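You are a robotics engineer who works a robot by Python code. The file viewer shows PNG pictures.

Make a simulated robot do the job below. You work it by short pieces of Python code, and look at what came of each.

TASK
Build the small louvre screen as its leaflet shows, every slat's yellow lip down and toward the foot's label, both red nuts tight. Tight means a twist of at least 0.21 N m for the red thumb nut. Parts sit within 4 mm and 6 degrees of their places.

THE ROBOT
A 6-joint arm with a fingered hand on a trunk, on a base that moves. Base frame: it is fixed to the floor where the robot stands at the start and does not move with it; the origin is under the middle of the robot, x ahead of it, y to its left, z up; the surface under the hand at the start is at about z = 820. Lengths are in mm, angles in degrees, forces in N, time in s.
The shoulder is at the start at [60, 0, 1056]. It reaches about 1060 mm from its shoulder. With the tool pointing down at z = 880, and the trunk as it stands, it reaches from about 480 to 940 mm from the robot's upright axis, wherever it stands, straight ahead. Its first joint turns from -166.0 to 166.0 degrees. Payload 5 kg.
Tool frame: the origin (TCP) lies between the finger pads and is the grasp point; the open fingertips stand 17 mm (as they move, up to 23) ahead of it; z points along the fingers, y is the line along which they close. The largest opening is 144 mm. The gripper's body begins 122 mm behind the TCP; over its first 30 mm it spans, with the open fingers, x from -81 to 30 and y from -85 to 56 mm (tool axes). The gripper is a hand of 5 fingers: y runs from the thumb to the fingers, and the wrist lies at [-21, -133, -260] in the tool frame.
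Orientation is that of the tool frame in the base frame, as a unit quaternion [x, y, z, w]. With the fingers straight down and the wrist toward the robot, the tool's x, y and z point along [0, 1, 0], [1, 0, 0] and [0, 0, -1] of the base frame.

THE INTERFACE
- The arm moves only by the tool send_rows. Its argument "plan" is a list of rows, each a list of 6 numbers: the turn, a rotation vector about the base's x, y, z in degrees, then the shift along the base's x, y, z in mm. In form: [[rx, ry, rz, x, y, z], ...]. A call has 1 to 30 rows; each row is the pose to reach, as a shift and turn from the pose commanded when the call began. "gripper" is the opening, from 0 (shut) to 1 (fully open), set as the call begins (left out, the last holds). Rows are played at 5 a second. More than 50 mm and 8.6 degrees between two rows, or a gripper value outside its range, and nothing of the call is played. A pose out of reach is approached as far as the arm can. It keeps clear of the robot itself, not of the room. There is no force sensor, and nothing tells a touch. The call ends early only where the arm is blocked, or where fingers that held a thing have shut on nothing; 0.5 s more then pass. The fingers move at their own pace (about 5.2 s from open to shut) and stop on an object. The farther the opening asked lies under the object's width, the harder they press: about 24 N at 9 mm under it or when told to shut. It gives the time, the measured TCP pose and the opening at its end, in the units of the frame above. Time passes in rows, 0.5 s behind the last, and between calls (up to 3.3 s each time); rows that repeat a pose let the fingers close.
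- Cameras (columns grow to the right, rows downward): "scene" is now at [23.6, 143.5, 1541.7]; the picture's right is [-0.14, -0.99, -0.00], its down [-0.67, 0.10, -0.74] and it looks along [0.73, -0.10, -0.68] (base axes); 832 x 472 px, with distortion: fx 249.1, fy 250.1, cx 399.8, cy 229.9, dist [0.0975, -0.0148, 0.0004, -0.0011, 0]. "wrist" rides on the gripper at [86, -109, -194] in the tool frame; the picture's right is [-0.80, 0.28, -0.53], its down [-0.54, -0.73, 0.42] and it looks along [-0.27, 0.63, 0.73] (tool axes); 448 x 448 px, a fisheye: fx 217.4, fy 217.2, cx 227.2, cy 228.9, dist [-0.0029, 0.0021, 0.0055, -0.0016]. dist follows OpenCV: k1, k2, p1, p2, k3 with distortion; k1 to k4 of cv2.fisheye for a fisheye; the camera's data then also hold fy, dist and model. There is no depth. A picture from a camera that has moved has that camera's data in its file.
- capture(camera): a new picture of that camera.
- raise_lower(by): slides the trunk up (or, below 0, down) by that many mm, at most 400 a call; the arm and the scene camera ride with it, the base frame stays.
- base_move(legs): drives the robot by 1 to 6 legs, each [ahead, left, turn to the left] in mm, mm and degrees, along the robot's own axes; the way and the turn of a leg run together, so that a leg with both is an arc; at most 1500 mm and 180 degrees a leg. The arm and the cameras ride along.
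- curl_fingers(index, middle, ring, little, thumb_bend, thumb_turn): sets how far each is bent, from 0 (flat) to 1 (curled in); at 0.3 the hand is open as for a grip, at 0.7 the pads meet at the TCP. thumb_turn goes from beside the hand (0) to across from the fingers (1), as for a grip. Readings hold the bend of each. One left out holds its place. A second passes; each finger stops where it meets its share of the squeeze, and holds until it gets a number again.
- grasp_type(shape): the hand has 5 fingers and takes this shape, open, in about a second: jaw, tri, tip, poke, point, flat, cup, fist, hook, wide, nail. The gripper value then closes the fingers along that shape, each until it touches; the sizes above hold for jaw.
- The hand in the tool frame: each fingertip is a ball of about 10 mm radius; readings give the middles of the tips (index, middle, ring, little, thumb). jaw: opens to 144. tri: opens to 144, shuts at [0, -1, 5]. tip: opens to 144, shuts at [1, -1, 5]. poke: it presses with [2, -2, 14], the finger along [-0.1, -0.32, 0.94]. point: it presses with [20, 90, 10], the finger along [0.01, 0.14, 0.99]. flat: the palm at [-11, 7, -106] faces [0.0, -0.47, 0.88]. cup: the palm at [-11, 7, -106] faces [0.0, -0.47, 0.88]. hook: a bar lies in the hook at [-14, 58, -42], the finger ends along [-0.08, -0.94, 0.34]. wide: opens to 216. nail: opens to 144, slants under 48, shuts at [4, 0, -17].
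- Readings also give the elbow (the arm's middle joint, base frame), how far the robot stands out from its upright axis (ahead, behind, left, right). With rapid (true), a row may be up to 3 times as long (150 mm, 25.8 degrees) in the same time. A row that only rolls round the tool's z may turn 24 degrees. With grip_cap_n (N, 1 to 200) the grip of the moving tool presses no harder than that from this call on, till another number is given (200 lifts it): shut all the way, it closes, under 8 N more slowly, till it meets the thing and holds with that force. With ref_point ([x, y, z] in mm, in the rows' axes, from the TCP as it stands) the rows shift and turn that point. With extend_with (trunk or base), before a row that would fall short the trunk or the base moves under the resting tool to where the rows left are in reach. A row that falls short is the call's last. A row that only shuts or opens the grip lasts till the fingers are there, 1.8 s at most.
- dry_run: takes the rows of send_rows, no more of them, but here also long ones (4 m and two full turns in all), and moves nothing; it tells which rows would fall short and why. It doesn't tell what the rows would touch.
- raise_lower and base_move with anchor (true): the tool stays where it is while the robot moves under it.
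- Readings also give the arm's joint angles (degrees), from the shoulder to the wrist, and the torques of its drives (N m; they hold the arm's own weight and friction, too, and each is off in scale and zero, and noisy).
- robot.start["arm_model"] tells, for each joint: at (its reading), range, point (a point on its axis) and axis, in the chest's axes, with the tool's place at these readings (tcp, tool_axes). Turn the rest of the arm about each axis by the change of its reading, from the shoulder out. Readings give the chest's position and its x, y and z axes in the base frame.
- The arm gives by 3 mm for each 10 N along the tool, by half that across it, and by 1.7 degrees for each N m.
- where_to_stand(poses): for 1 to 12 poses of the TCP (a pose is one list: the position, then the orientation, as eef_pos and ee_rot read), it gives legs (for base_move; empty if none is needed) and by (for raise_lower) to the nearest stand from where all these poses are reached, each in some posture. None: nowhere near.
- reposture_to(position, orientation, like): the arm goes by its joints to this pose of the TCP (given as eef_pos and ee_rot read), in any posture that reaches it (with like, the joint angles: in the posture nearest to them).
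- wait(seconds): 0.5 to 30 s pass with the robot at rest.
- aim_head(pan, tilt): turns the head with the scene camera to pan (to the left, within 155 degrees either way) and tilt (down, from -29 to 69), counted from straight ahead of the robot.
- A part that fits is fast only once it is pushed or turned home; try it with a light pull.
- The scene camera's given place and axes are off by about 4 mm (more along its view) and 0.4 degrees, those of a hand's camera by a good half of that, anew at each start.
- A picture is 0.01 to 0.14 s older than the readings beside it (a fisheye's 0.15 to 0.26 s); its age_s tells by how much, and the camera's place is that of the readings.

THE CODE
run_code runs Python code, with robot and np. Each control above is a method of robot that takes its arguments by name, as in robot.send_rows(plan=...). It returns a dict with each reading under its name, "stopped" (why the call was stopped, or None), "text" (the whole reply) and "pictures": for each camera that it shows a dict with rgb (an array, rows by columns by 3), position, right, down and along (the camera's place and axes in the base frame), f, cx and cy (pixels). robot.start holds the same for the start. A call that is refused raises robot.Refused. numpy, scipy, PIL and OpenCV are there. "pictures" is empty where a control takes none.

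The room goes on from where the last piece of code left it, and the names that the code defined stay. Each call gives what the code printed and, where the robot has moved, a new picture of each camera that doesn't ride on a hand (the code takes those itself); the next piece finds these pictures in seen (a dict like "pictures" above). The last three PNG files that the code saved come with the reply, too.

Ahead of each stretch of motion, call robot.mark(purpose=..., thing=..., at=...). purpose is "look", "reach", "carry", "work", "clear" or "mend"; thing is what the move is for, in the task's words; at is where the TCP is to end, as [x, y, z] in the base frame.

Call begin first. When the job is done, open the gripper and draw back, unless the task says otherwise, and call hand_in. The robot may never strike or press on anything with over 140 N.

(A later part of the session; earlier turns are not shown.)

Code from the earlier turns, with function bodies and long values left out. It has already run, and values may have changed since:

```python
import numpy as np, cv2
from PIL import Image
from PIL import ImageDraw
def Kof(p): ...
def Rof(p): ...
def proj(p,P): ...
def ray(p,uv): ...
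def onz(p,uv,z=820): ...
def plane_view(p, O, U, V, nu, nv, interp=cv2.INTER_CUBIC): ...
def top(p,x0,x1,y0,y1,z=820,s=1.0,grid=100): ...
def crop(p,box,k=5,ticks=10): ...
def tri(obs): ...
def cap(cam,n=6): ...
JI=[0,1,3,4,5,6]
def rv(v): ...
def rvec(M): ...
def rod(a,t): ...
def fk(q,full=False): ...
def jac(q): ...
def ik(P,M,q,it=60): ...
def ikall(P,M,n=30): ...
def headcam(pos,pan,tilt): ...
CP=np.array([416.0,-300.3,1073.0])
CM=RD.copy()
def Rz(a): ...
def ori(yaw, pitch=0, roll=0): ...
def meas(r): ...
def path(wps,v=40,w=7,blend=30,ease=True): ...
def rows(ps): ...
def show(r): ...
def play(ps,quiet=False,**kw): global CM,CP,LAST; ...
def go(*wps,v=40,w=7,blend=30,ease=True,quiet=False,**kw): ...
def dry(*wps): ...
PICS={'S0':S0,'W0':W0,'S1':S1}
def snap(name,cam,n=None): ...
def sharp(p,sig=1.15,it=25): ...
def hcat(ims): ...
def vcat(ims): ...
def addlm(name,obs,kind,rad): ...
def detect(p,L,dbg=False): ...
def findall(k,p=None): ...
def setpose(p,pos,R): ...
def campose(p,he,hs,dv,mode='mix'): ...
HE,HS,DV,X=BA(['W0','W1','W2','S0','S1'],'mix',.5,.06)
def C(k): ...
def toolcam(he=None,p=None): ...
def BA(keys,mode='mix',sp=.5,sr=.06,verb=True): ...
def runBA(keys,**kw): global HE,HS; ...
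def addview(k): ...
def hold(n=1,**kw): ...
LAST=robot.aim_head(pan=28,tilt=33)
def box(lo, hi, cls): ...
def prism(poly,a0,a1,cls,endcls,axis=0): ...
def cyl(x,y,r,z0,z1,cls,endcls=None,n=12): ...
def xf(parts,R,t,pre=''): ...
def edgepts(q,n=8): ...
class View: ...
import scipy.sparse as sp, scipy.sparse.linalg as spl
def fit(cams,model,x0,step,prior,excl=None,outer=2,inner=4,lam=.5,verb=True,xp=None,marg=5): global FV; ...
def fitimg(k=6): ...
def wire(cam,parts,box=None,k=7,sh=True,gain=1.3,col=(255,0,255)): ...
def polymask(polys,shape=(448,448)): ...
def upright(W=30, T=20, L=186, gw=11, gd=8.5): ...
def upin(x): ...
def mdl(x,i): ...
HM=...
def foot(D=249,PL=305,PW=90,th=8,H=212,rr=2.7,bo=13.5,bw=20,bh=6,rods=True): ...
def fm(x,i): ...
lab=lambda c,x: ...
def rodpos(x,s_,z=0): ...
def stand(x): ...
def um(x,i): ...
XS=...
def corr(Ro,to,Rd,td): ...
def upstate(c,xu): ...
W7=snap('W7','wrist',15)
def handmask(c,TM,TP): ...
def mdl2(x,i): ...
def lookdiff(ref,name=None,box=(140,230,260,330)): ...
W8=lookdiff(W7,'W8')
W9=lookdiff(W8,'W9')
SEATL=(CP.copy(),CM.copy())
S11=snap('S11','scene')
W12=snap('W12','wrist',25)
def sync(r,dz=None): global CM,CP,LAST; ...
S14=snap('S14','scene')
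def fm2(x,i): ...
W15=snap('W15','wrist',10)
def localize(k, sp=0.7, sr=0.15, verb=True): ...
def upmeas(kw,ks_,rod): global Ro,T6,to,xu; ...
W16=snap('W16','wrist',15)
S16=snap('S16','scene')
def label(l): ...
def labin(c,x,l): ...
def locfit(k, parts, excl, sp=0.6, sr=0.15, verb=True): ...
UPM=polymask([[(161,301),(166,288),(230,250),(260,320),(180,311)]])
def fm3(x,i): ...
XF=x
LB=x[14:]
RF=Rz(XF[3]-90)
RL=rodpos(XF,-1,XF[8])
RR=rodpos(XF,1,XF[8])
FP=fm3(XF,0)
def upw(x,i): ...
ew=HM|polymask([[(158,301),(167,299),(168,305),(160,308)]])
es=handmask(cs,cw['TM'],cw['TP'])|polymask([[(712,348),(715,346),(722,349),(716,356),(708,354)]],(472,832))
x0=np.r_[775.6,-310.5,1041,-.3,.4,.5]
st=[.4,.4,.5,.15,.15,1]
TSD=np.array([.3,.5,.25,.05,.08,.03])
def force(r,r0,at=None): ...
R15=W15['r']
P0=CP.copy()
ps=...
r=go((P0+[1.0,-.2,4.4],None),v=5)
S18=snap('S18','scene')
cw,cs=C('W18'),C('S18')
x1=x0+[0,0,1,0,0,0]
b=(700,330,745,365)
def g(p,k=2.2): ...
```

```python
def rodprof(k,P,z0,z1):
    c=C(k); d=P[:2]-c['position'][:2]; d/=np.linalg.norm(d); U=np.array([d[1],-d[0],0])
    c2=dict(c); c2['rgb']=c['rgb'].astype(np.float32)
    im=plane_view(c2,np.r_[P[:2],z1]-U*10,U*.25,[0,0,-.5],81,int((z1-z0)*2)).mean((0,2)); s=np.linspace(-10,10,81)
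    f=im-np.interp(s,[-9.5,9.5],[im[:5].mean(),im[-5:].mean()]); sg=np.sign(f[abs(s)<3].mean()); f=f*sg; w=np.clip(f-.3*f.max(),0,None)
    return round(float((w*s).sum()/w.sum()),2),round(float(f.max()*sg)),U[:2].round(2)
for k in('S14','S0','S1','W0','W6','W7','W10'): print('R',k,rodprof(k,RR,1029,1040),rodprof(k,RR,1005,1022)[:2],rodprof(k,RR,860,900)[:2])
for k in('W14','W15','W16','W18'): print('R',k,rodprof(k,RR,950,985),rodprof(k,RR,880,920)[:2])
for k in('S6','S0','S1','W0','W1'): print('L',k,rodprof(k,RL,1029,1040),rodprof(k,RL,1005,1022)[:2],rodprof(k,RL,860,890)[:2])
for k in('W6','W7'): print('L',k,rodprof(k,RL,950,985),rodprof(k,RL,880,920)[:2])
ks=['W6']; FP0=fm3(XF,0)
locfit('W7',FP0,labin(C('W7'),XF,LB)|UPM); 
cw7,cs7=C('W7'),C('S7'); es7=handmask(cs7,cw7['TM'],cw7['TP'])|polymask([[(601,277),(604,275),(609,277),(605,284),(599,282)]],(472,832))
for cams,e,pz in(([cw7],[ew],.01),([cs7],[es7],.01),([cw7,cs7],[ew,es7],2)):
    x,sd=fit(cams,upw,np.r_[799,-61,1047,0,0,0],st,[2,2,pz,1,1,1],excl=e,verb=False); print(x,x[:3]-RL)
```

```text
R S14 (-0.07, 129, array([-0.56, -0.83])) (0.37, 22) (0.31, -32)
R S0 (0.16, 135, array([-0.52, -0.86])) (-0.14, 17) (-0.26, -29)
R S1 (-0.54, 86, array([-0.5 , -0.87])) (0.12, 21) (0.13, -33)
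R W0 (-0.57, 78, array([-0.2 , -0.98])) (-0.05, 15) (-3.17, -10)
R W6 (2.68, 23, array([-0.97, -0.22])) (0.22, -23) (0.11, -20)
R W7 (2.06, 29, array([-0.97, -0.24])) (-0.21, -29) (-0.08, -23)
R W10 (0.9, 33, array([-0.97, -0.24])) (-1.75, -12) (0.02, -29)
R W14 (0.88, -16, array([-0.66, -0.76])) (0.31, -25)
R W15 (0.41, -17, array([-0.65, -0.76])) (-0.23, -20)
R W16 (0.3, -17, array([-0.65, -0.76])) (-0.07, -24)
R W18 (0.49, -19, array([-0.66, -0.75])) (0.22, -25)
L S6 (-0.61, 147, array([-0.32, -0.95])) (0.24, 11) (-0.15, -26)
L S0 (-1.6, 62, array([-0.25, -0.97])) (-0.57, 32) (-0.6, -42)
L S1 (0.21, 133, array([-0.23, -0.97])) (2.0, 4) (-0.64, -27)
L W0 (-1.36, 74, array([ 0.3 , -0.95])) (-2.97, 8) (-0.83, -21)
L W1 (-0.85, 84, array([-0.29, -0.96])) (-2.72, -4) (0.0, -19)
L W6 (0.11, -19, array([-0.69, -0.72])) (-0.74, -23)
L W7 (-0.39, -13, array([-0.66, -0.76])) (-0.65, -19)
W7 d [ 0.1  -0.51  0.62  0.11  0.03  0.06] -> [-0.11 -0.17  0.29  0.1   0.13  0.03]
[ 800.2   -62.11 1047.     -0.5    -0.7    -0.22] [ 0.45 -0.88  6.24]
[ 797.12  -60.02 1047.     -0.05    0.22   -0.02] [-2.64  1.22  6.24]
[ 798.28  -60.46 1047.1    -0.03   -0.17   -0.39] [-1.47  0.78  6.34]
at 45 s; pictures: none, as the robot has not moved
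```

```python
P1=CP+[1.0,-.4,0]
r=play([(P1,CM),(P1+[0,0,-1.5],CM),(P1+[0,0,-3.5],CM)]); print(force(r,R15,[775.5,-310,1041]))
```

```text
t 45.8 stop None pos [ 779.4 -306.5 1209. ] dP [1.63 1.22 2.5 ] dR [0.07 0.16 0.03] w 12.7 q [29.0, 38.3, 0.0, 49.2, -0.5, 68.2, -48.9] tq [1.14, -36.3, 0.16, -14.59, 1.18, -1.11, 0.13] chest [3.4, -1.2, 1155.1]
[-0.18  0.18  3.68]
at 46 s; pictures: scene
```

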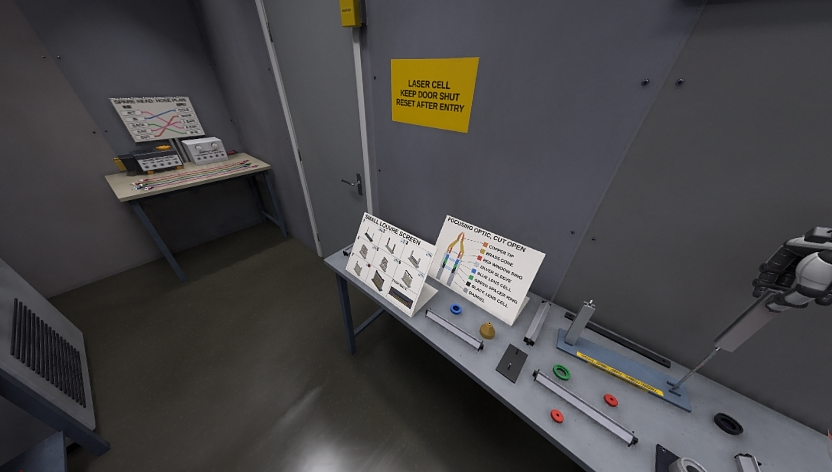

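```python
S19=snap('S19','scene'); localize('S19',verb=False); DV['S19']=DV['S18']+np.r_[PICS['S18']['position']-S19['position'],rvec(Rof(PICS['S18']).T@Rof(S19))]
x,sd=fit([C('S19')],upw,x0+[1.5,-.5,0,0,0,0],st,[2,2,.01,1,1,1],excl=[es],verb=False); print(x,x[:3]-RR)
Pt=P0+[-1.7,1.2,0]; Pt[2]=1207.8; Pa=CP.copy(); Pa[2]=1208.2
r=play([(Pa+(Pt-Pa)*f,CM) for f in(.1,.35,.55,.75,.9,1)]+[(Pt+[0,0,-1.6],CM)]); print(force(r,R15,[775.5,-310,1041]))
```

```text
S19 {'scr1': [0.1, -0.2], 'scr2': [0.0, -0.0], 'sqO': [0.0, -0.2], 'sqY': [0.1, -0.2], 'sqR': [0.1, -0.2], 'sqB': [0.0, -0.2], 'sqG': [0.0, -0.2], 'sqK': [0.0, -0.2], 'nut1': [-0.0, -0.2], 'nut2': [0.0, -0.2], 'green': [0.1, -0.2], 'blue': [0.1, -0.0], 'tipL': [0.1, -0.2], 'tipR': [0.8, -0.8]}
[ 779.31 -311.84 1041.     -0.51   -0.42    0.39] [ 3.41 -1.81  0.24]
t 47.5 stop None pos [ 773.6 -305.4 1209. ] dP [-0.47  0.52  2.8 ] dR [ 0.08  0.16 -0.14] w 12.4 q [29.0, 36.9, 0.0, 51.4, 0.0, 67.1, -49.0] tq [-0.22, -34.7, -0.14, -13.44, 1.03, -0.98, 0.19] chest [3.1, -1.1, 1155.1]
[-0.49 -0.    6.11]
at 48 s; pictures: scene
```

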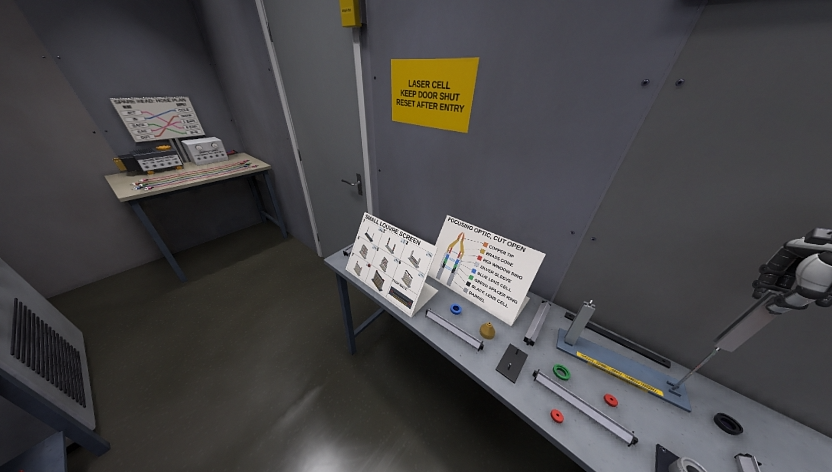

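```python
def same(k,ref):
    # a standing camera: reuse the pose of picture ref
    p=PICS[k]
    for f in('position','right','down','along'): p[f]=PICS[ref][f]
    DV[k]=DV[ref].copy()
S20=snap('S20','scene'); W20=snap('W20','wrist',15); localize('W20'); locfit('W20',FP,labin(C('W20'),XF,LB)|UPM)
for k in('S17','S18','S19','S20'): same(k,'S16')
for k in('S16','S17','S18','S19','S20'):
    x,sd=fit([C(k)],upw,x0,st,[3,3,.01,1,1,1],excl=[es],verb=False); print(k,x,x[:3]-RR,PICS[k]['CP'])
x,sd=fit([C('W20')],upw,x0,st,[3,3,.01,1,1,1],excl=[ew],verb=False); print(x,x[:3]-RR)
x,sd=fit([C('W20'),C('S20')],upw,x0,st,[3,3,2,1,1,1],excl=[ew,es],verb=False); print(x,x[:3]-RR)
hcat([crop(g(PICS[k]),b,10) for k in('S14','S16','S19','S20')]).save('a.png')
hcat([crop(sharp(PICS[k]),(140,250,250,325),8) for k in('W7','W20')]).save('b.png')
```

```text
W20 {'scr1': [-0.6, 0.2], 'scr2': [-0.6, -0.4], 'nut2': [-0.4, -0.0], 'green': [-0.4, 0.0]}
W20 [ 0.14 -0.27  0.01 -0.08 -0.04 -0.02] 2 rms 0.033
W20 d [ 0.37  0.54  0.86 -0.11  0.02  0.06] -> [ 0.51  0.27  0.87 -0.18 -0.02  0.04]
S16 [ 776.54 -310.66 1041.     -0.55    0.09    0.24] [ 0.64 -0.64  0.24] [ 775.77 -307.12 1200.16]
S17 [ 776.87 -311.03 1041.      0.      0.27    0.19] [ 0.97 -1.01  0.24] [ 775.77 -307.12 1205.6 ]
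S18 [ 777.33 -311.09 1041.     -0.57   -0.24    0.18] [ 1.43 -1.07  0.24] [ 776.77 -307.32 1210.  ]
S19 [ 777.87 -310.94 1041.     -0.44   -0.37    0.3 ] [ 1.97 -0.92  0.24] [ 777.77 -307.72 1206.5 ]
S20 [ 780.39 -312.46 1041.      0.35   -0.45    1.05] [ 4.49 -2.44  0.24] [ 774.07 -305.92 1206.2 ]
[ 779.68 -312.18 1041.     -0.63   -1.84    2.25] [ 3.78 -2.16  0.24]
[ 779.27 -311.74 1042.98   -0.81   -2.08    1.7 ] [ 3.37 -1.72  2.21]
at 48 s; pictures: a.png, b.png
```

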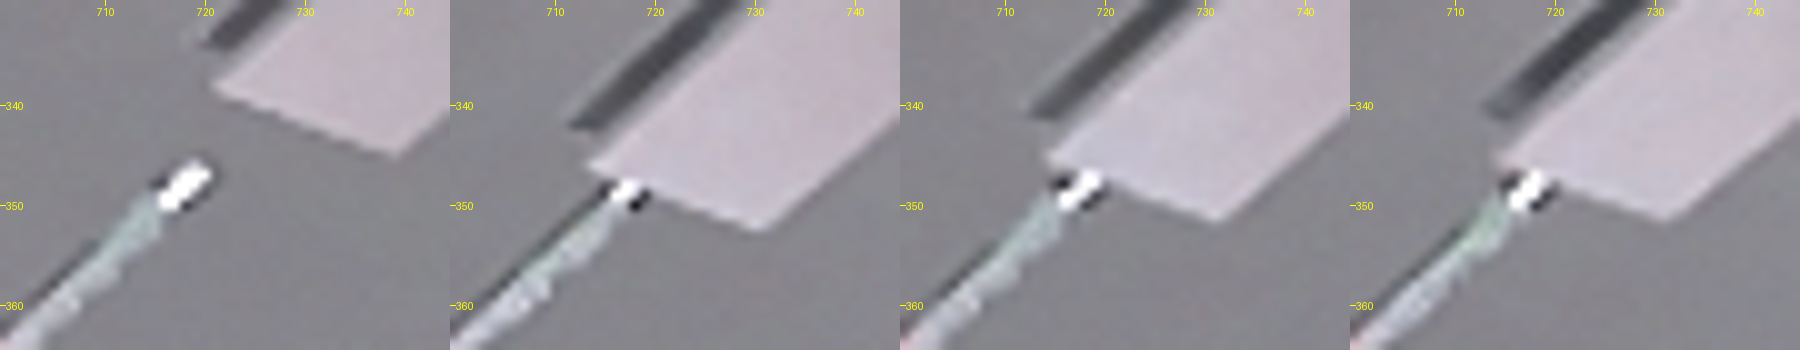

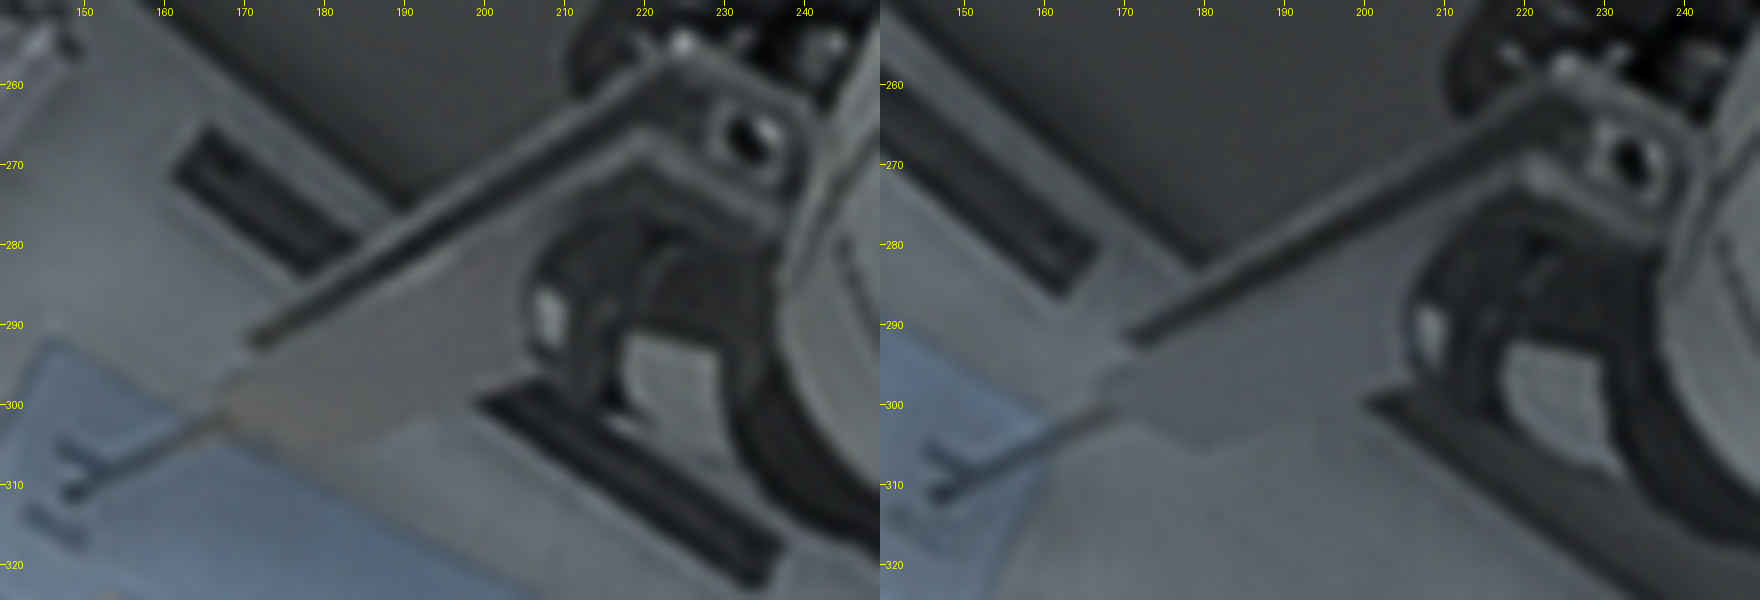

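```python
def fit(cams,model,x0,step,prior,excl=None,outer=2,inner=5,lam=.5,verb=True,xp=None,marg=5,floor=2.5,grid=14,trace=False,lamb=.05):
    x=np.array(x0,float); xp=x.copy() if xp is None else np.array(xp,float); prior=np.array(prior,float); step=np.array(step,float); act=[i for i in range(len(x)) if prior[i]>0]
    def solve(v,i,x,rew,fl):
        parts=model(x,i); names=['bg']+sorted({c for q in parts for c in q['cls']}); cov=v.render(parts,names); K=len(names); J=v.B.shape[1]
        A=sp.hstack([sp.diags(np.where(cov[:,k]>1e-3,cov[:,k],0))@v.B for k in range(K)]).tocsr(); A.eliminate_zeros(); mu=v.Y.mean(0)
        Rg=sp.block_diag([v.L*(lamb if k==0 else lam) for k in range(K)])+sp.eye(K*J)*(0.05/J)
        for rep in range(rew+1):
            lu=spl.splu((A.T@sp.diags(v.w)@A+Rg).tocsc()); c=lu.solve(A.T@(v.w[:,None]*(v.Y-mu))); res=v.Y-mu-A@c
            if rep<rew:
                e=np.sqrt((res**2).mean(1)); v.sc=max(np.median(e)*1.3,fl); v.w=1/(1+(e/(3*v.sc))**2)
        cost=((v.w[:,None]*res**2).sum()+(c*(Rg@c)).sum())/(v.sc**2*10)
        return names,cov,A,lu,c,res,mu,cost
    for o in range(outer):
        vs=[View(c,model(x,i),None if excl is None else excl[i],marg=marg,grid=grid) for i,c in enumerate(cams)]
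        for it in range(inner):
            Hs=np.diag(1/prior[act]**2); gr=(xp-x)[act]/prior[act]**2; pc=lambda x:(((xp-x)[act]/prior[act])**2).sum(); c0=pc(x)
            for i,v in enumerate(vs):
                names,cov,A,lu,c,res,mu,cost=solve(v,i,x,2 if it==0 else 1,floor*(2 if o==0 and it<2 and outer>1 else 1)); c0+=cost; K=len(names); J=v.B.shape[1]; w=v.w
                F=np.stack([v.B@c[k*J:(k+1)*J] for k in range(K)],1); v.syn=A@c+mu; v.col={n:(F[:,k]*cov[:,k:k+1]).sum(0)/(cov[:,k].sum()+1e-9)+mu for k,n in enumerate(names) if cov[:,k].sum()>3}
                Ds=[]
                for a in act:
                    dx=np.zeros(len(x)); dx[a]=step[a]; dc=(v.render(model(x+dx,i),names)-v.render(model(x-dx,i),names))/(2*step[a])
                    d=np.einsum('nk,nkc->nc',dc,F); d-=A@lu.solve(A.T@(w[:,None]*d)); Ds.append(d.ravel())
                Ds=np.array(Ds); ww=np.repeat(w,3)/(v.sc**2*10)
                Hs=Hs+(Ds*ww)@Ds.T; gr=gr+(Ds*ww)@res.ravel()
            dx=np.zeros(len(x)); dx[act]=np.linalg.solve(Hs,gr)
            ev=lambda a:pc(x+a*dx)+sum(solve(v,i,x+a*dx,0,floor)[-1] for i,v in enumerate(vs))
            a=1; c1=ev(1)
            if c1<c0:
                for a2 in(2,4):
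                    if np.abs(a2*dx/step).max()>12: break
                    c2=ev(a2)
                    if c2<c1: a,c1=a2,c2
                    else: break
            else: a=.4
            x+=a*dx
            if trace: print(o,it,a,round(c0,1),round(c1,1),x[act])
            if np.abs(a*dx/step).max()<.12: break
    sd=np.zeros(len(x)); sd[act]=np.sqrt(np.diag(np.linalg.inv(Hs)))
    if verb: print('x',x,'\nsd',sd,'\nlast',round(np.abs(a*dx/step).max(),2),'cost',round(c0,1),[round(float(v.sc),1) for v in vs])
    global FV,FCOST; FV=vs; FCOST=c0
    return x,sd
for k in('S16','S19','S20'):
  for dx in(-2,6):
    x,sd=fit([C(k)],upw,x0+[dx*.85,-dx*.5,0,0,0,0],st,[6,6,.01,2,2,1],excl=[es],verb=False,floor=1,lamb=1); print(k,x[3:],x[:3]-RR,FCOST)
for dx in(0,6):
    x,sd=fit([C('W20'),C('S20')],upw,x0+[dx*.85,-dx*.5,0,0,-1,0],st,[6,6,2,2,2,1],excl=[ew,es],verb=False,floor=1.5); print(x[3:],x[:3]-RR,FCOST)
for dx in(-3,3):
    x,sd=fit([cw7,cs7],upw,np.r_[799,-61,1047,0,0,0]+[dx*.85,-dx*.5,0,0,0,0],st,[6,6,2,2,2,1],excl=[ew,es7],verb=False,floor=1.5); print('first',x[3:],x[:3]-RL,FCOST)
for dx in(-3,3):
    x,sd=fit([C('W16'),C('S16')],upw,x0+[dx*.85,-dx*.5,0,0,0,0],st,[6,6,2,2,2,1],excl=[ew,es],verb=False,floor=1.5); print('16',x[3:],x[:3]-RR,FCOST)
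```

```text
S16 [-0.65 -0.13  0.37] [ 0.45 -0.42  0.24] 513.9108192516914
S16 [-0.06  0.9  -0.34] [ 1.69 -1.45  0.24] 522.0284407452546
S19 [-1.55 -2.06  0.48] [ 3.7  -1.97  0.23] 577.1367986838383
S19 [-0.18  0.14 -0.47] [ 5.31 -3.32  0.24] 530.0155722332274
S20 [-0.59 -1.8   1.14] [ 5.47 -3.09  0.24] 560.7827444557524
S20 [1.21 0.92 0.67] [ 5.53 -3.28  0.24] 585.9691311767552
[-0.76 -2.03  2.28] [ 2.75 -1.21  2.68] 1578.243696064807
[ 0.39 -0.52  0.79] [ 1.63 -0.61  4.04] 1841.5259151033626
first [-0.07 -0.12 -0.43] [-1.96  0.93  6.89] 1583.3105197728264
first [-0.04 -0.07 -0.58] [-2.15  1.01  6.87] 1560.090075494275
16 [-1.17 -1.22  0.31] [-0.88  0.47  2.07] 1758.228175796637
16 [0.24 0.52 0.61] [-1.34  0.94  2.65] 1988.0795033490408
at 48 s; pictures: none, as the robot has not moved
```

```python
import matplotlib; matplotlib.use('Agg'); import matplotlib.pyplot as plt
def fl(c): q=dict(c); q['rgb']=c['rgb'].astype(np.float32); return q
fig,ax=plt.subplots(3,5,figsize=(20,13))
ex_,ey_=RF[:,0],RF[:,1]
for j,(k,rod,dz) in enumerate((('S7',RL,2.5),('S16',RR,0),('S17',RR,0),('S19',RR,0),('S20',RR,0))):
    c=fl(C(k)); O=rod+[0,0,dz]-10.15*ey_
    im=plane_view(c,O-30*ex_+[0,0,40],ex_*.25,[0,0,-.25],241,241)
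    ax[0,j].imshow(np.clip((im-30)/80,0,1),extent=[-30,30,-20,40]); ax[0,j].plot([-13.8,-13.8,13.8,13.8],[40,0,0,40],'m',lw=.6); ax[0,j].set_title(k)
    s=np.linspace(-30,30,241); pr=im[90:140].mean((0,2)); gx=np.gradient(pr); m=(s>9)&(s<19); w=np.clip(-gx[m]-.3*(-gx[m]).max(),0,None); er=(w*s[m]).sum()/w.sum()
    z=np.linspace(40,-20,241); pz=im[:,135:160].mean((1,2)); gz=-np.gradient(pz); m=abs(z-1)<7; w=np.clip(gz[m]-.3*gz[m].max(),0,None); eb=(w*z[m]).sum()/w.sum()
    ax[1,j].plot(s,pr); ax[1,j].grid()
    Pc=O+er*ex_+[0,0,eb]; d=Pc-c['position']; Pc=Pc+d*(O[2]-Pc[2])/d[2]; cen=Pc-13.8*ex_+10.15*ey_
    print(k,'right edge',round(er,2),'bottom',round(eb,2),'centre-rod',cen-rod)
for j,(k,rod,dz) in enumerate((('W7',RL,2.5),('W15',RR,2.2),('W16',RR,0),('W18',RR,1),('W20',RR,0))):
    c=fl(sharp(C(k))); O=rod+[0,0,dz]
    im=plane_view(c,O-30*ex_+30*ey_,ex_*.25,-ey_*.25,241,241)
    ax[2,j].imshow(np.clip((im-40)/90,0,1),extent=[-30,30,-30,30]); ax[2,j].plot([-13.8,-13.8,-6.2,-6.2,-13.8,-13.8,13.8,13.8,-13.8],[10.1,4.7,4.7,-4.7,-4.7,-10.1,-10.1,10.1,10.1],'m',lw=.6); ax[2,j].set_title(k)
    u=onz(c,proj(c,[rod+[0,0,-t] for t in(0,200)]),O[2])-O; ax[2,j].plot(u@ex_,u@ey_,'c',lw=.6); ax[2,j].axis([-30,30,-30,30])
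plt.tight_layout(); plt.savefig('a.png',dpi=95); plt.close()
```

```text
Traceback (most recent call last):
  File "code42", line 2, in <module>
    import matplotlib; matplotlib.use('Agg'); import matplotlib.pyplot as plt
    ^^^^^^^^^^^^^^^^^
ModuleNotFoundError: No module named 'matplotlib'
at 48 s; pictures: none, as the robot has not moved
```

```python
def fl(c): q=dict(c); q['rgb']=c['rgb'].astype(np.float32); return q
def pim(a,lo,hi): return Image.fromarray((np.clip((a-lo)/(hi-lo),0,1)*255).astype(np.uint8))
ex_,ey_=RF[:,0],RF[:,1]
def endscene(k,rod,dz):
    c=fl(C(k)); O=rod+[0,0,dz]-10.15*ey_
    im=plane_view(c,O-30*ex_+[0,0,40],ex_/6,[0,0,-1/6],361,361)
    I=pim(im,30,110); d=ImageDraw.Draw(I); d.line([((a+30)*6,(40-b)*6) for a,b in zip([-13.8,-13.8,13.8,13.8],[40,0,0,40])],fill=(255,0,255)); d.text((3,3),k)
    s=np.linspace(-30,30,361); pr=im[130:200].mean((0,2)); gx=np.gradient(pr); m=(s>9)&(s<19); w=np.clip(-gx[m]-.3*(-gx[m]).max(),0,None); er=(w*s[m]).sum()/w.sum()
    z=np.linspace(40,-20,361); pz=im[:,200:240].mean((1,2)); gz=-np.gradient(pz); m=abs(z-1)<7; w=np.clip(gz[m]-.3*gz[m].max(),0,None); eb=(w*z[m]).sum()/w.sum()
    Pc=O+er*ex_+[0,0,eb]; d=Pc-c['position']; Pc=Pc+d*(O[2]-Pc[2])/d[2]; cen=Pc-13.8*ex_+10.15*ey_
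    print(k,'right edge',round(er,2),'bottom',round(eb,2),'centre-rod',cen-rod); return I
def endwrist(k,rod,dz):
    c=fl(sharp(C(k),it=12)); O=rod+[0,0,dz]
    im=plane_view(c,O-30*ex_+30*ey_,ex_/6,-ey_/6,361,361); I=pim(im,40,130); d=ImageDraw.Draw(I); d.text((3,3),k)
    d.line([((a+30)*6,(30-b)*6) for a,b in zip([-13.8,-13.8,-6.2,-6.2,-13.8,-13.8,13.8,13.8,-13.8],[10.1,4.7,4.7,-4.7,-4.7,-10.1,-10.1,10.1,10.1])],fill=(255,0,255))
    u=onz(c,proj(c,[rod+[0,0,-t] for t in(0,200)]),O[2])-O; d.line([((a+30)*6,(30-b)*6) for a,b in zip(u@ex_,u@ey_)],fill=(0,255,255)); return I
vcat([hcat([endscene(*a) for a in(('S7',RL,2.5),('S16',RR,0),('S17',RR,0),('S19',RR,0),('S20',RR,0))]),hcat([endwrist(*a) for a in(('W7',RL,2.5),('W15',RR,2.2),('W16',RR,0),('W18',RR,1),('W20',RR,0))])]).save('a.png')
```

```text
S7 right edge 13.66 bottom 1.82 centre-rod [ 2.71 -0.82  2.5 ]
S16 right edge 13.91 bottom 1.37 centre-rod [ 1.64 -1.27  0.  ]
S17 right edge 14.19 bottom 1.54 centre-rod [ 1.81 -1.69  0.  ]
S19 right edge 13.57 bottom 4.85 centre-rod [ 5.88 -3.9   0.  ]
S20 right edge 13.51 bottom 4.83 centre-rod [ 5.86 -3.81  0.  ]
at 48 s; pictures: a.png
```

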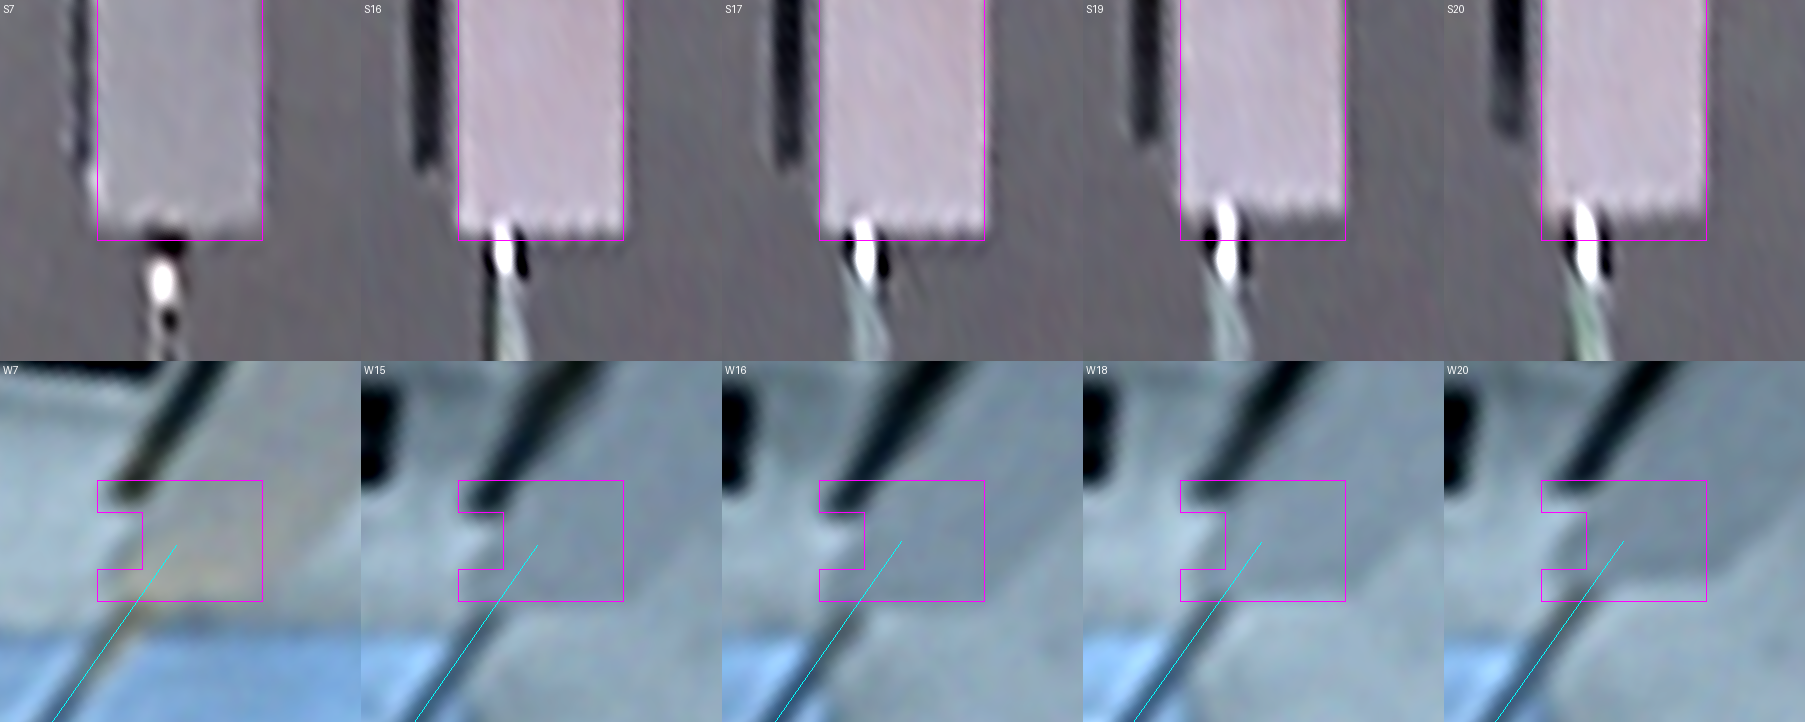

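```python
TIPZ=1043.8
r=go(([774.5,-306.2,1211],None),v=5); print(force(r,R15,[775.5,-310,1041]))
def chk(n,rod,dz):
    snap('S%d'%n,'scene'); snap('W%d'%n,'wrist',15); same('S%d'%n,'S16'); localize('W%d'%n,verb=False); locfit('W%d'%n,FP,labin(C('W%d'%n),XF,LB)|UPM,verb=False)
    hcat([endscene('S%d'%n,rod,dz),endwrist('W%d'%n,rod,dz)]).resize((1444,722),Image.BICUBIC).save('a.png')
chk(21,RR,3+2)
```

```text
t 48.2 stop None pos [ 774.9 -305.5 1209.9] dP [ 0.4  0.7 -1.1] dR [ 0.08  0.32 -0.06] w 12.4 q [29.0, 37.4, 0.0, 50.2, -0.4, 68.1, -49.0] tq [0.82, -39.04, -0.12, -16.37, 1.44, -1.39, 0.22] chest [3.5, -1.3, 1154.9]
[-0.37  0.13  0.34]
W21 {'scr1': [-0.2, 0.2], 'scr2': [0.2, -0.0], 'nut2': [-0.2, 0.2], 'green': [-0.2, 0.2]}
S21 right edge 13.52 bottom 1.98 centre-rod [ 2.42 -1.41  5.  ]
at 48 s; pictures: scene, a.png
```

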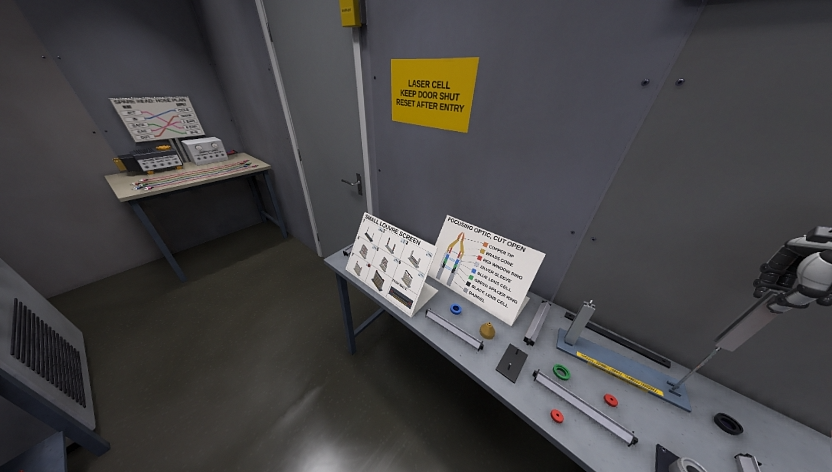

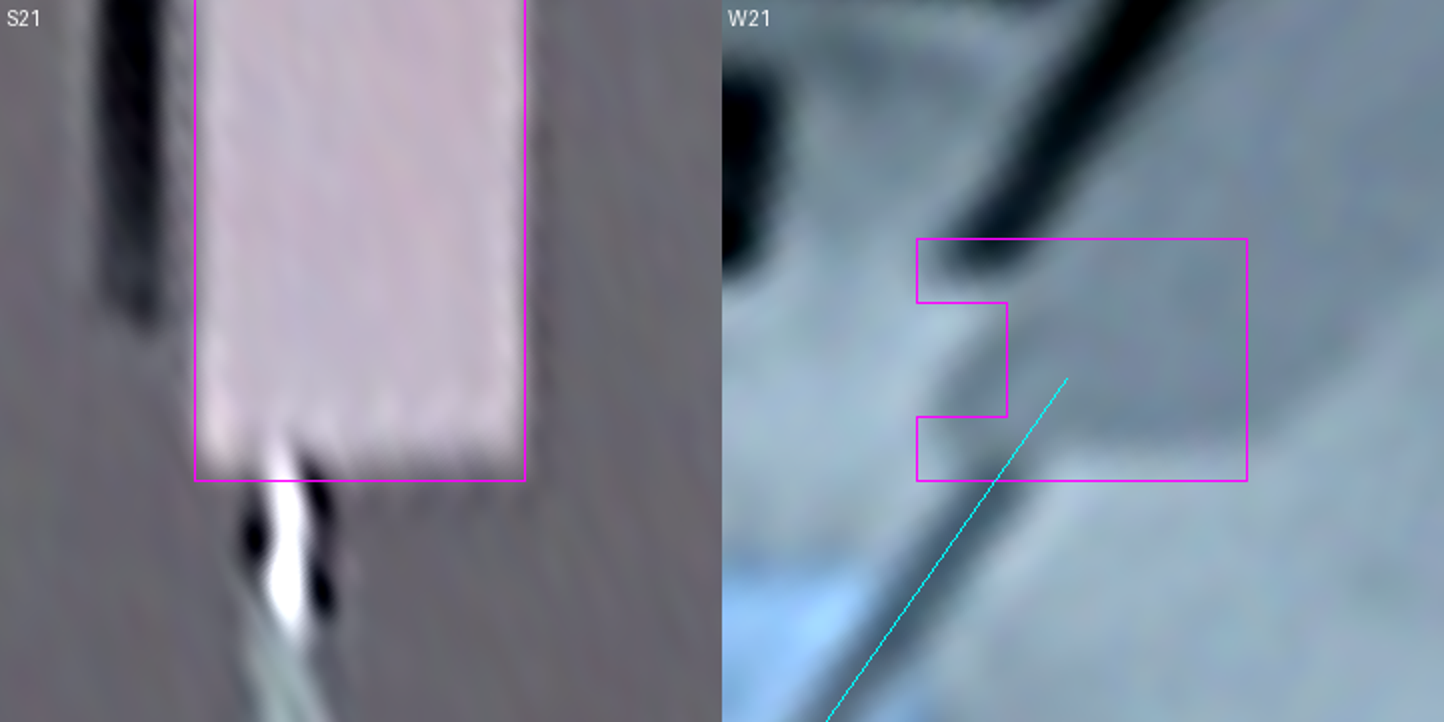

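```python
P1=CP+[-2.3,1.4,0]
r=play([(P1,CM),(P1,CM),(P1+[0,0,-2],CM),(P1+[0,0,-5],CM)]); print(force(r,R15,[775.5,-310,1041]))
```

```text
t 49.3 stop None pos [ 773.5 -305.1 1206.1] dP [ 1.3 -0.3  0.1] dR [ 0.08  0.32 -0.06] w 12.5 q [29.0, 36.5, 0.0, 52.3, 0.3, 66.7, -49.0] tq [-0.01, -38.51, 0.14, -16.85, 1.36, -1.26, 0.25] chest [3.4, -1.2, 1155.0]
[0.05 0.01 0.04]
at 49 s; pictures: scene
```

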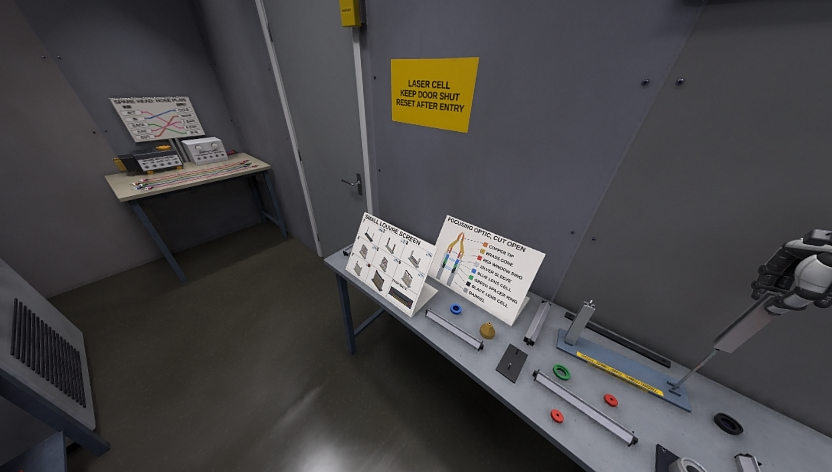

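```python
tc=toolcam(p=PICS['W21']); hp=onz(tc,(232.5,269.3),-19)[0]; uv=detect(tc,dict(P=hp,kind='dark',rad=5.5)); print(uv)
if uv is not None: hp=onz(tc,uv,-19)[0]
tc8=toolcam(p=W7); hp7=onz(tc8,(232.8,266.8),-19)[0]; top1=SEATL[0]+SEATL[1]@hp7
topw=CP+CM@hp; print(hp,topw,'first',top1-RL)
dxy=(RR-topw)[:2]; tilt=np.degrees([-dxy[1]/184.5,dxy[0]/184.5,0]); print(dxy,tilt)
robot.mark(purpose='carry',thing='second upright, onto the right rod',at=[778,-307,998])
bt=np.r_[RR[:2],1041]; P1,M1=corr(np.eye(3),bt,rv(tilt+[0,0,-.7]),bt+[0,0,-22])
r=go((CP+[0,0,-9],None),(P1,M1),(P1+[0,0,-25],M1),v=8,blend=3,ease=False); print(force(r,R15))
if r['joint torques'][1]<-36:
    r=go((P1+[0,0,-168],M1),v=18)
W22=lookdiff(W8,'W22')
```

```text
[233.13 270.33]
[ -3.49  -2.38 -19.  ] [ 769.08 -308.04 1224.94] first [  0.77  -1.01 -25.29]
[ 6.83 -1.98] [0.61 2.12 0.  ]
t 51.0 stop None pos [ 779.1 -306.9 1159.6] dP [ 0.74 -0.34  0.53] dR [-0.16 -0.35  0.24] w 11.7 q [28.6, 38.9, 0.0, 54.4, 1.1, 62.9, -47.9] tq [-0.47, -39.87, -0.45, -15.59, 1.15, -1.07, 0.23] chest [2.4, -0.9, 1155.7]
[ 1.42 -0.24  0.68]
t 53.4 stop None pos [ 777.1 -306.2 1016.2] dP [-1.26  0.36  0.13] dR [-0.07 -0.27  0.24] w 11.2 q [28.6, 42.4, 0.0, 68.9, 13.4, 43.1, -51.2] tq [-1.01, -39.49, 0.17, -16.47, 1.64, -1.56, 0.25] chest [1.9, -0.9, 1155.7]
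at 53 s; pictures: scene, a.png
```

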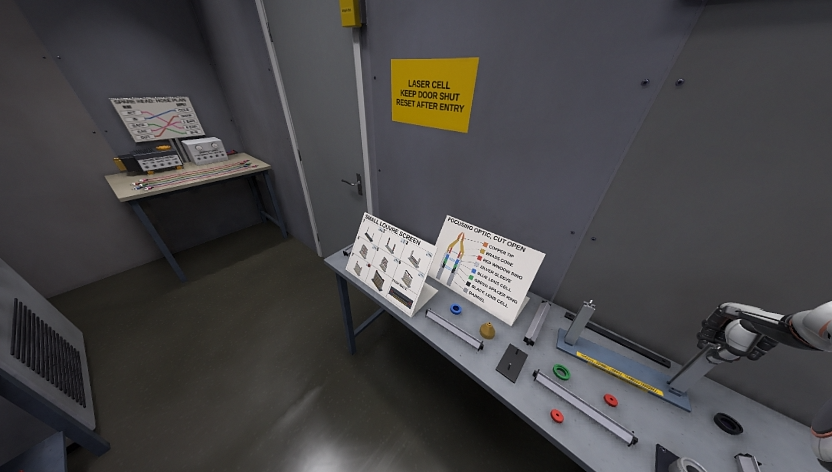

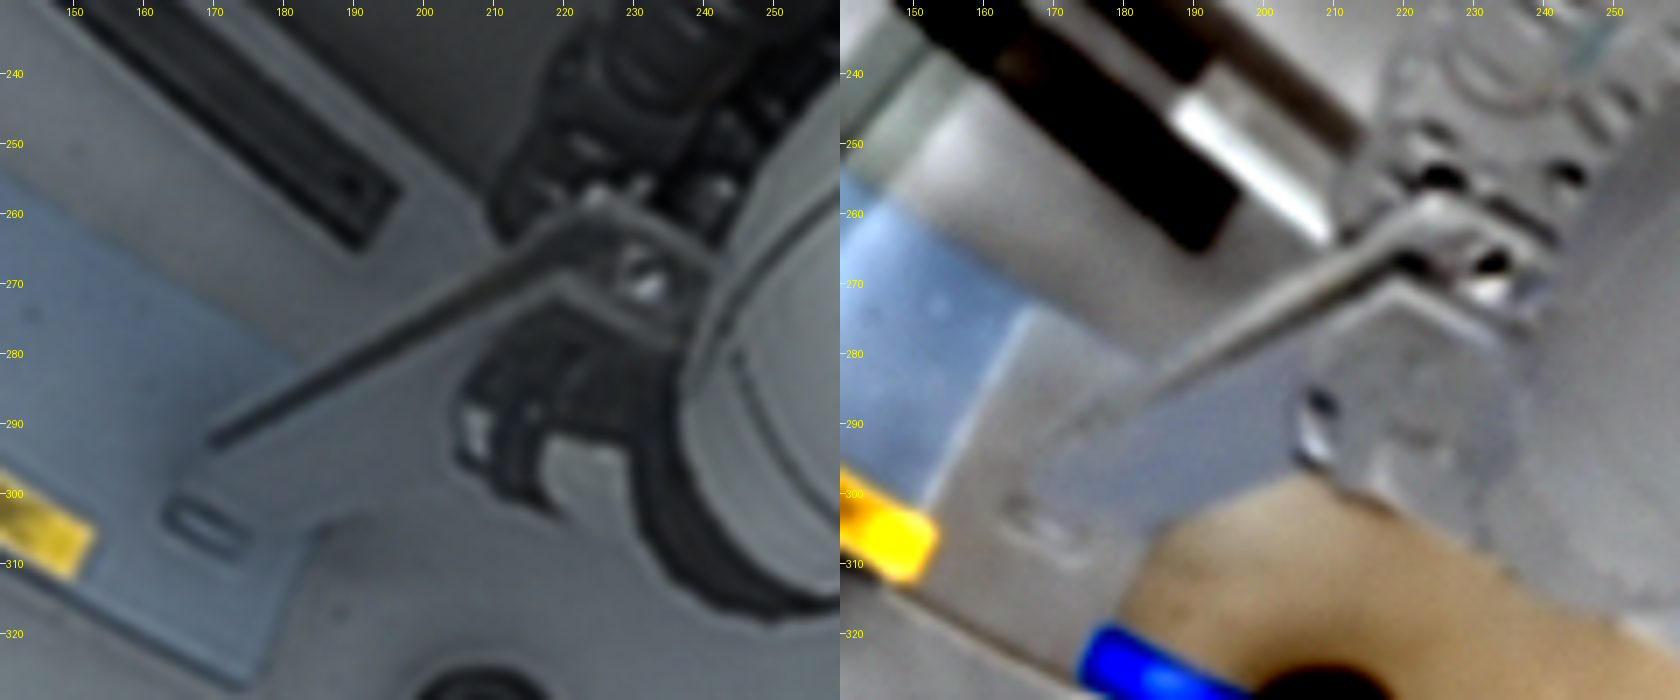

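```python
R22=LAST
r=go((CP+[0,0,-12],None),v=4,ease=False); F=force(r,R22); print(F)
if F[2]<2.5:
    r=go((CP+[0,0,-7],None),v=3.5,ease=False); print(force(r,R22))
W23=lookdiff(W9,'W23')
```

```text
t 54.3 stop None pos [ 777.7 -305.4 1003.2] dP [-0.66  1.16 -0.87] dR [ 0.01 -0.19  0.16] w 11.2 q [28.6, 43.0, 0.0, 69.7, 14.6, 41.6, -51.7] tq [-1.06, -39.63, 0.05, -15.68, 1.62, -1.21, 0.29] chest [2.0, -1.0, 1155.7]
[ 1.48 -0.89 -0.15]
t 55.1 stop None pos [ 779.1 -305.7  999.2] dP [0.74 0.86 2.13] dR [-0.06  0.21  0.16] w 11.2 q [28.6, 43.7, 0.0, 69.0, 14.1, 42.0, -51.4] tq [-1.76, -35.79, 0.1, -14.65, 1.35, -1.29, 0.28] chest [1.1, -0.6, 1155.6]
[-0.32 -0.37  4.35]
at 55 s; pictures: scene, a.png
```

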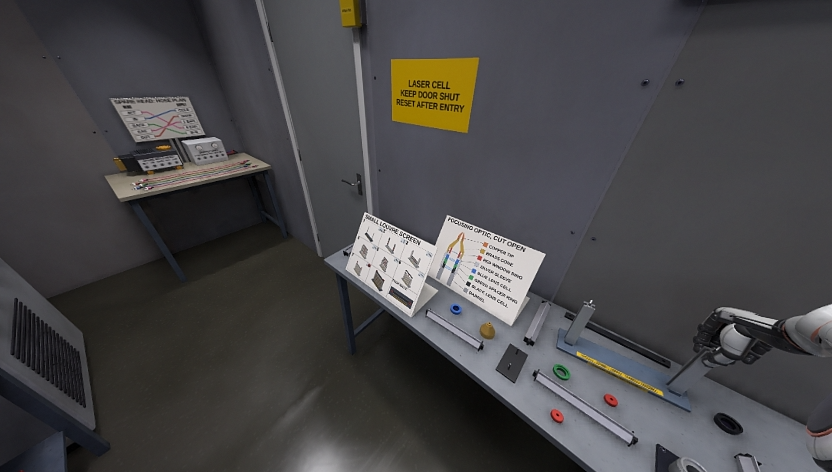

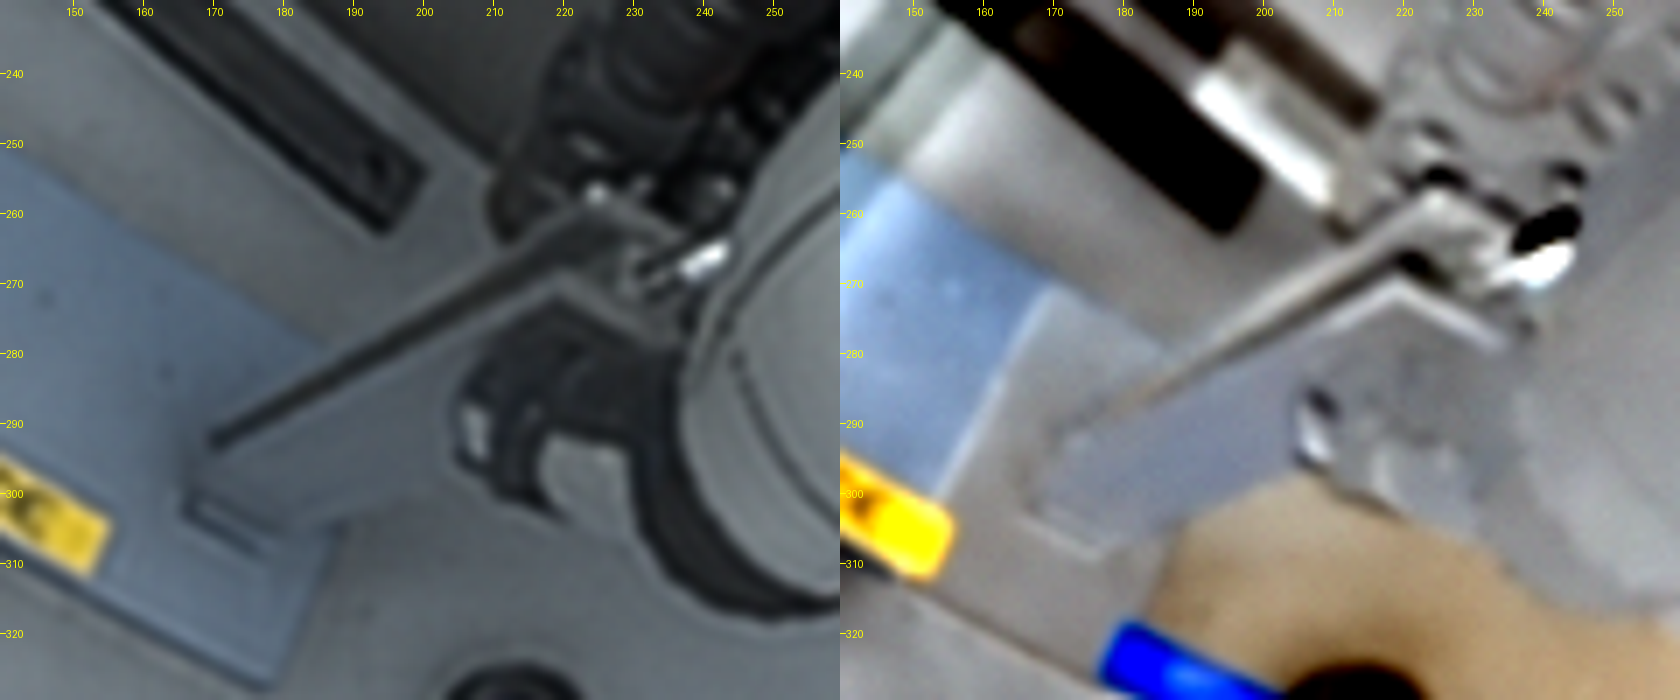

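```python
SEATR=(CP.copy(),CM.copy())
robot.mark(purpose='clear',thing='second upright',at=[775,-307,1080])
r=hold(1,gripper=0.3)
r=go((CP+[-1,0,80],None),v=25)
W24=snap('W24','wrist',25); S24=snap('S24','scene'); localize('W24'); same('S24','S16')
hcat([crop(sharp(W24),(0,280,260,448),7)]).save('a.png')
crop(g(S11,1.4),(530,335,680,440),12).save('b.png')
crop(sharp(W12,it=40),(0,210,220,330),8).save('c.png')
```

```text
t 56.5 stop None pos [ 777.6 -306.2  996.7] dP [-0.76  0.36 -0.37] dR [0.11 0.21 0.16] w 43.9 q [28.6, 43.9, 0.0, 69.1, 14.3, 41.8, -51.4] tq [0.28, -39.07, 0.05, -15.02, 1.12, -0.99, 0.24] chest [2.7, 0.7, 1155.5]
t 57.8 stop None pos [ 776.6 -305.7 1076. ] dP [-0.76  0.86 -1.07] dR [0.11 0.21 0.16] w 44.1 q [28.6, 40.0, 0.0, 64.0, 7.3, 51.5, -48.7] tq [0.15, -37.74, 0.2, -15.65, 1.0, -0.98, 0.15] chest [2.6, 0.8, 1155.5]
W24 {'scr1': [0.5, -0.8], 'scr2': [1.0, -0.9], 'nut2': [-0.6, -0.2], 'green': [-0.7, -0.4]}
W24 [ 0.07 -0.44 -0.27 -0.17 -0.04  0.02] 2 rms 0.045
at 58 s; pictures: scene, a.png, b.png, c.png
```

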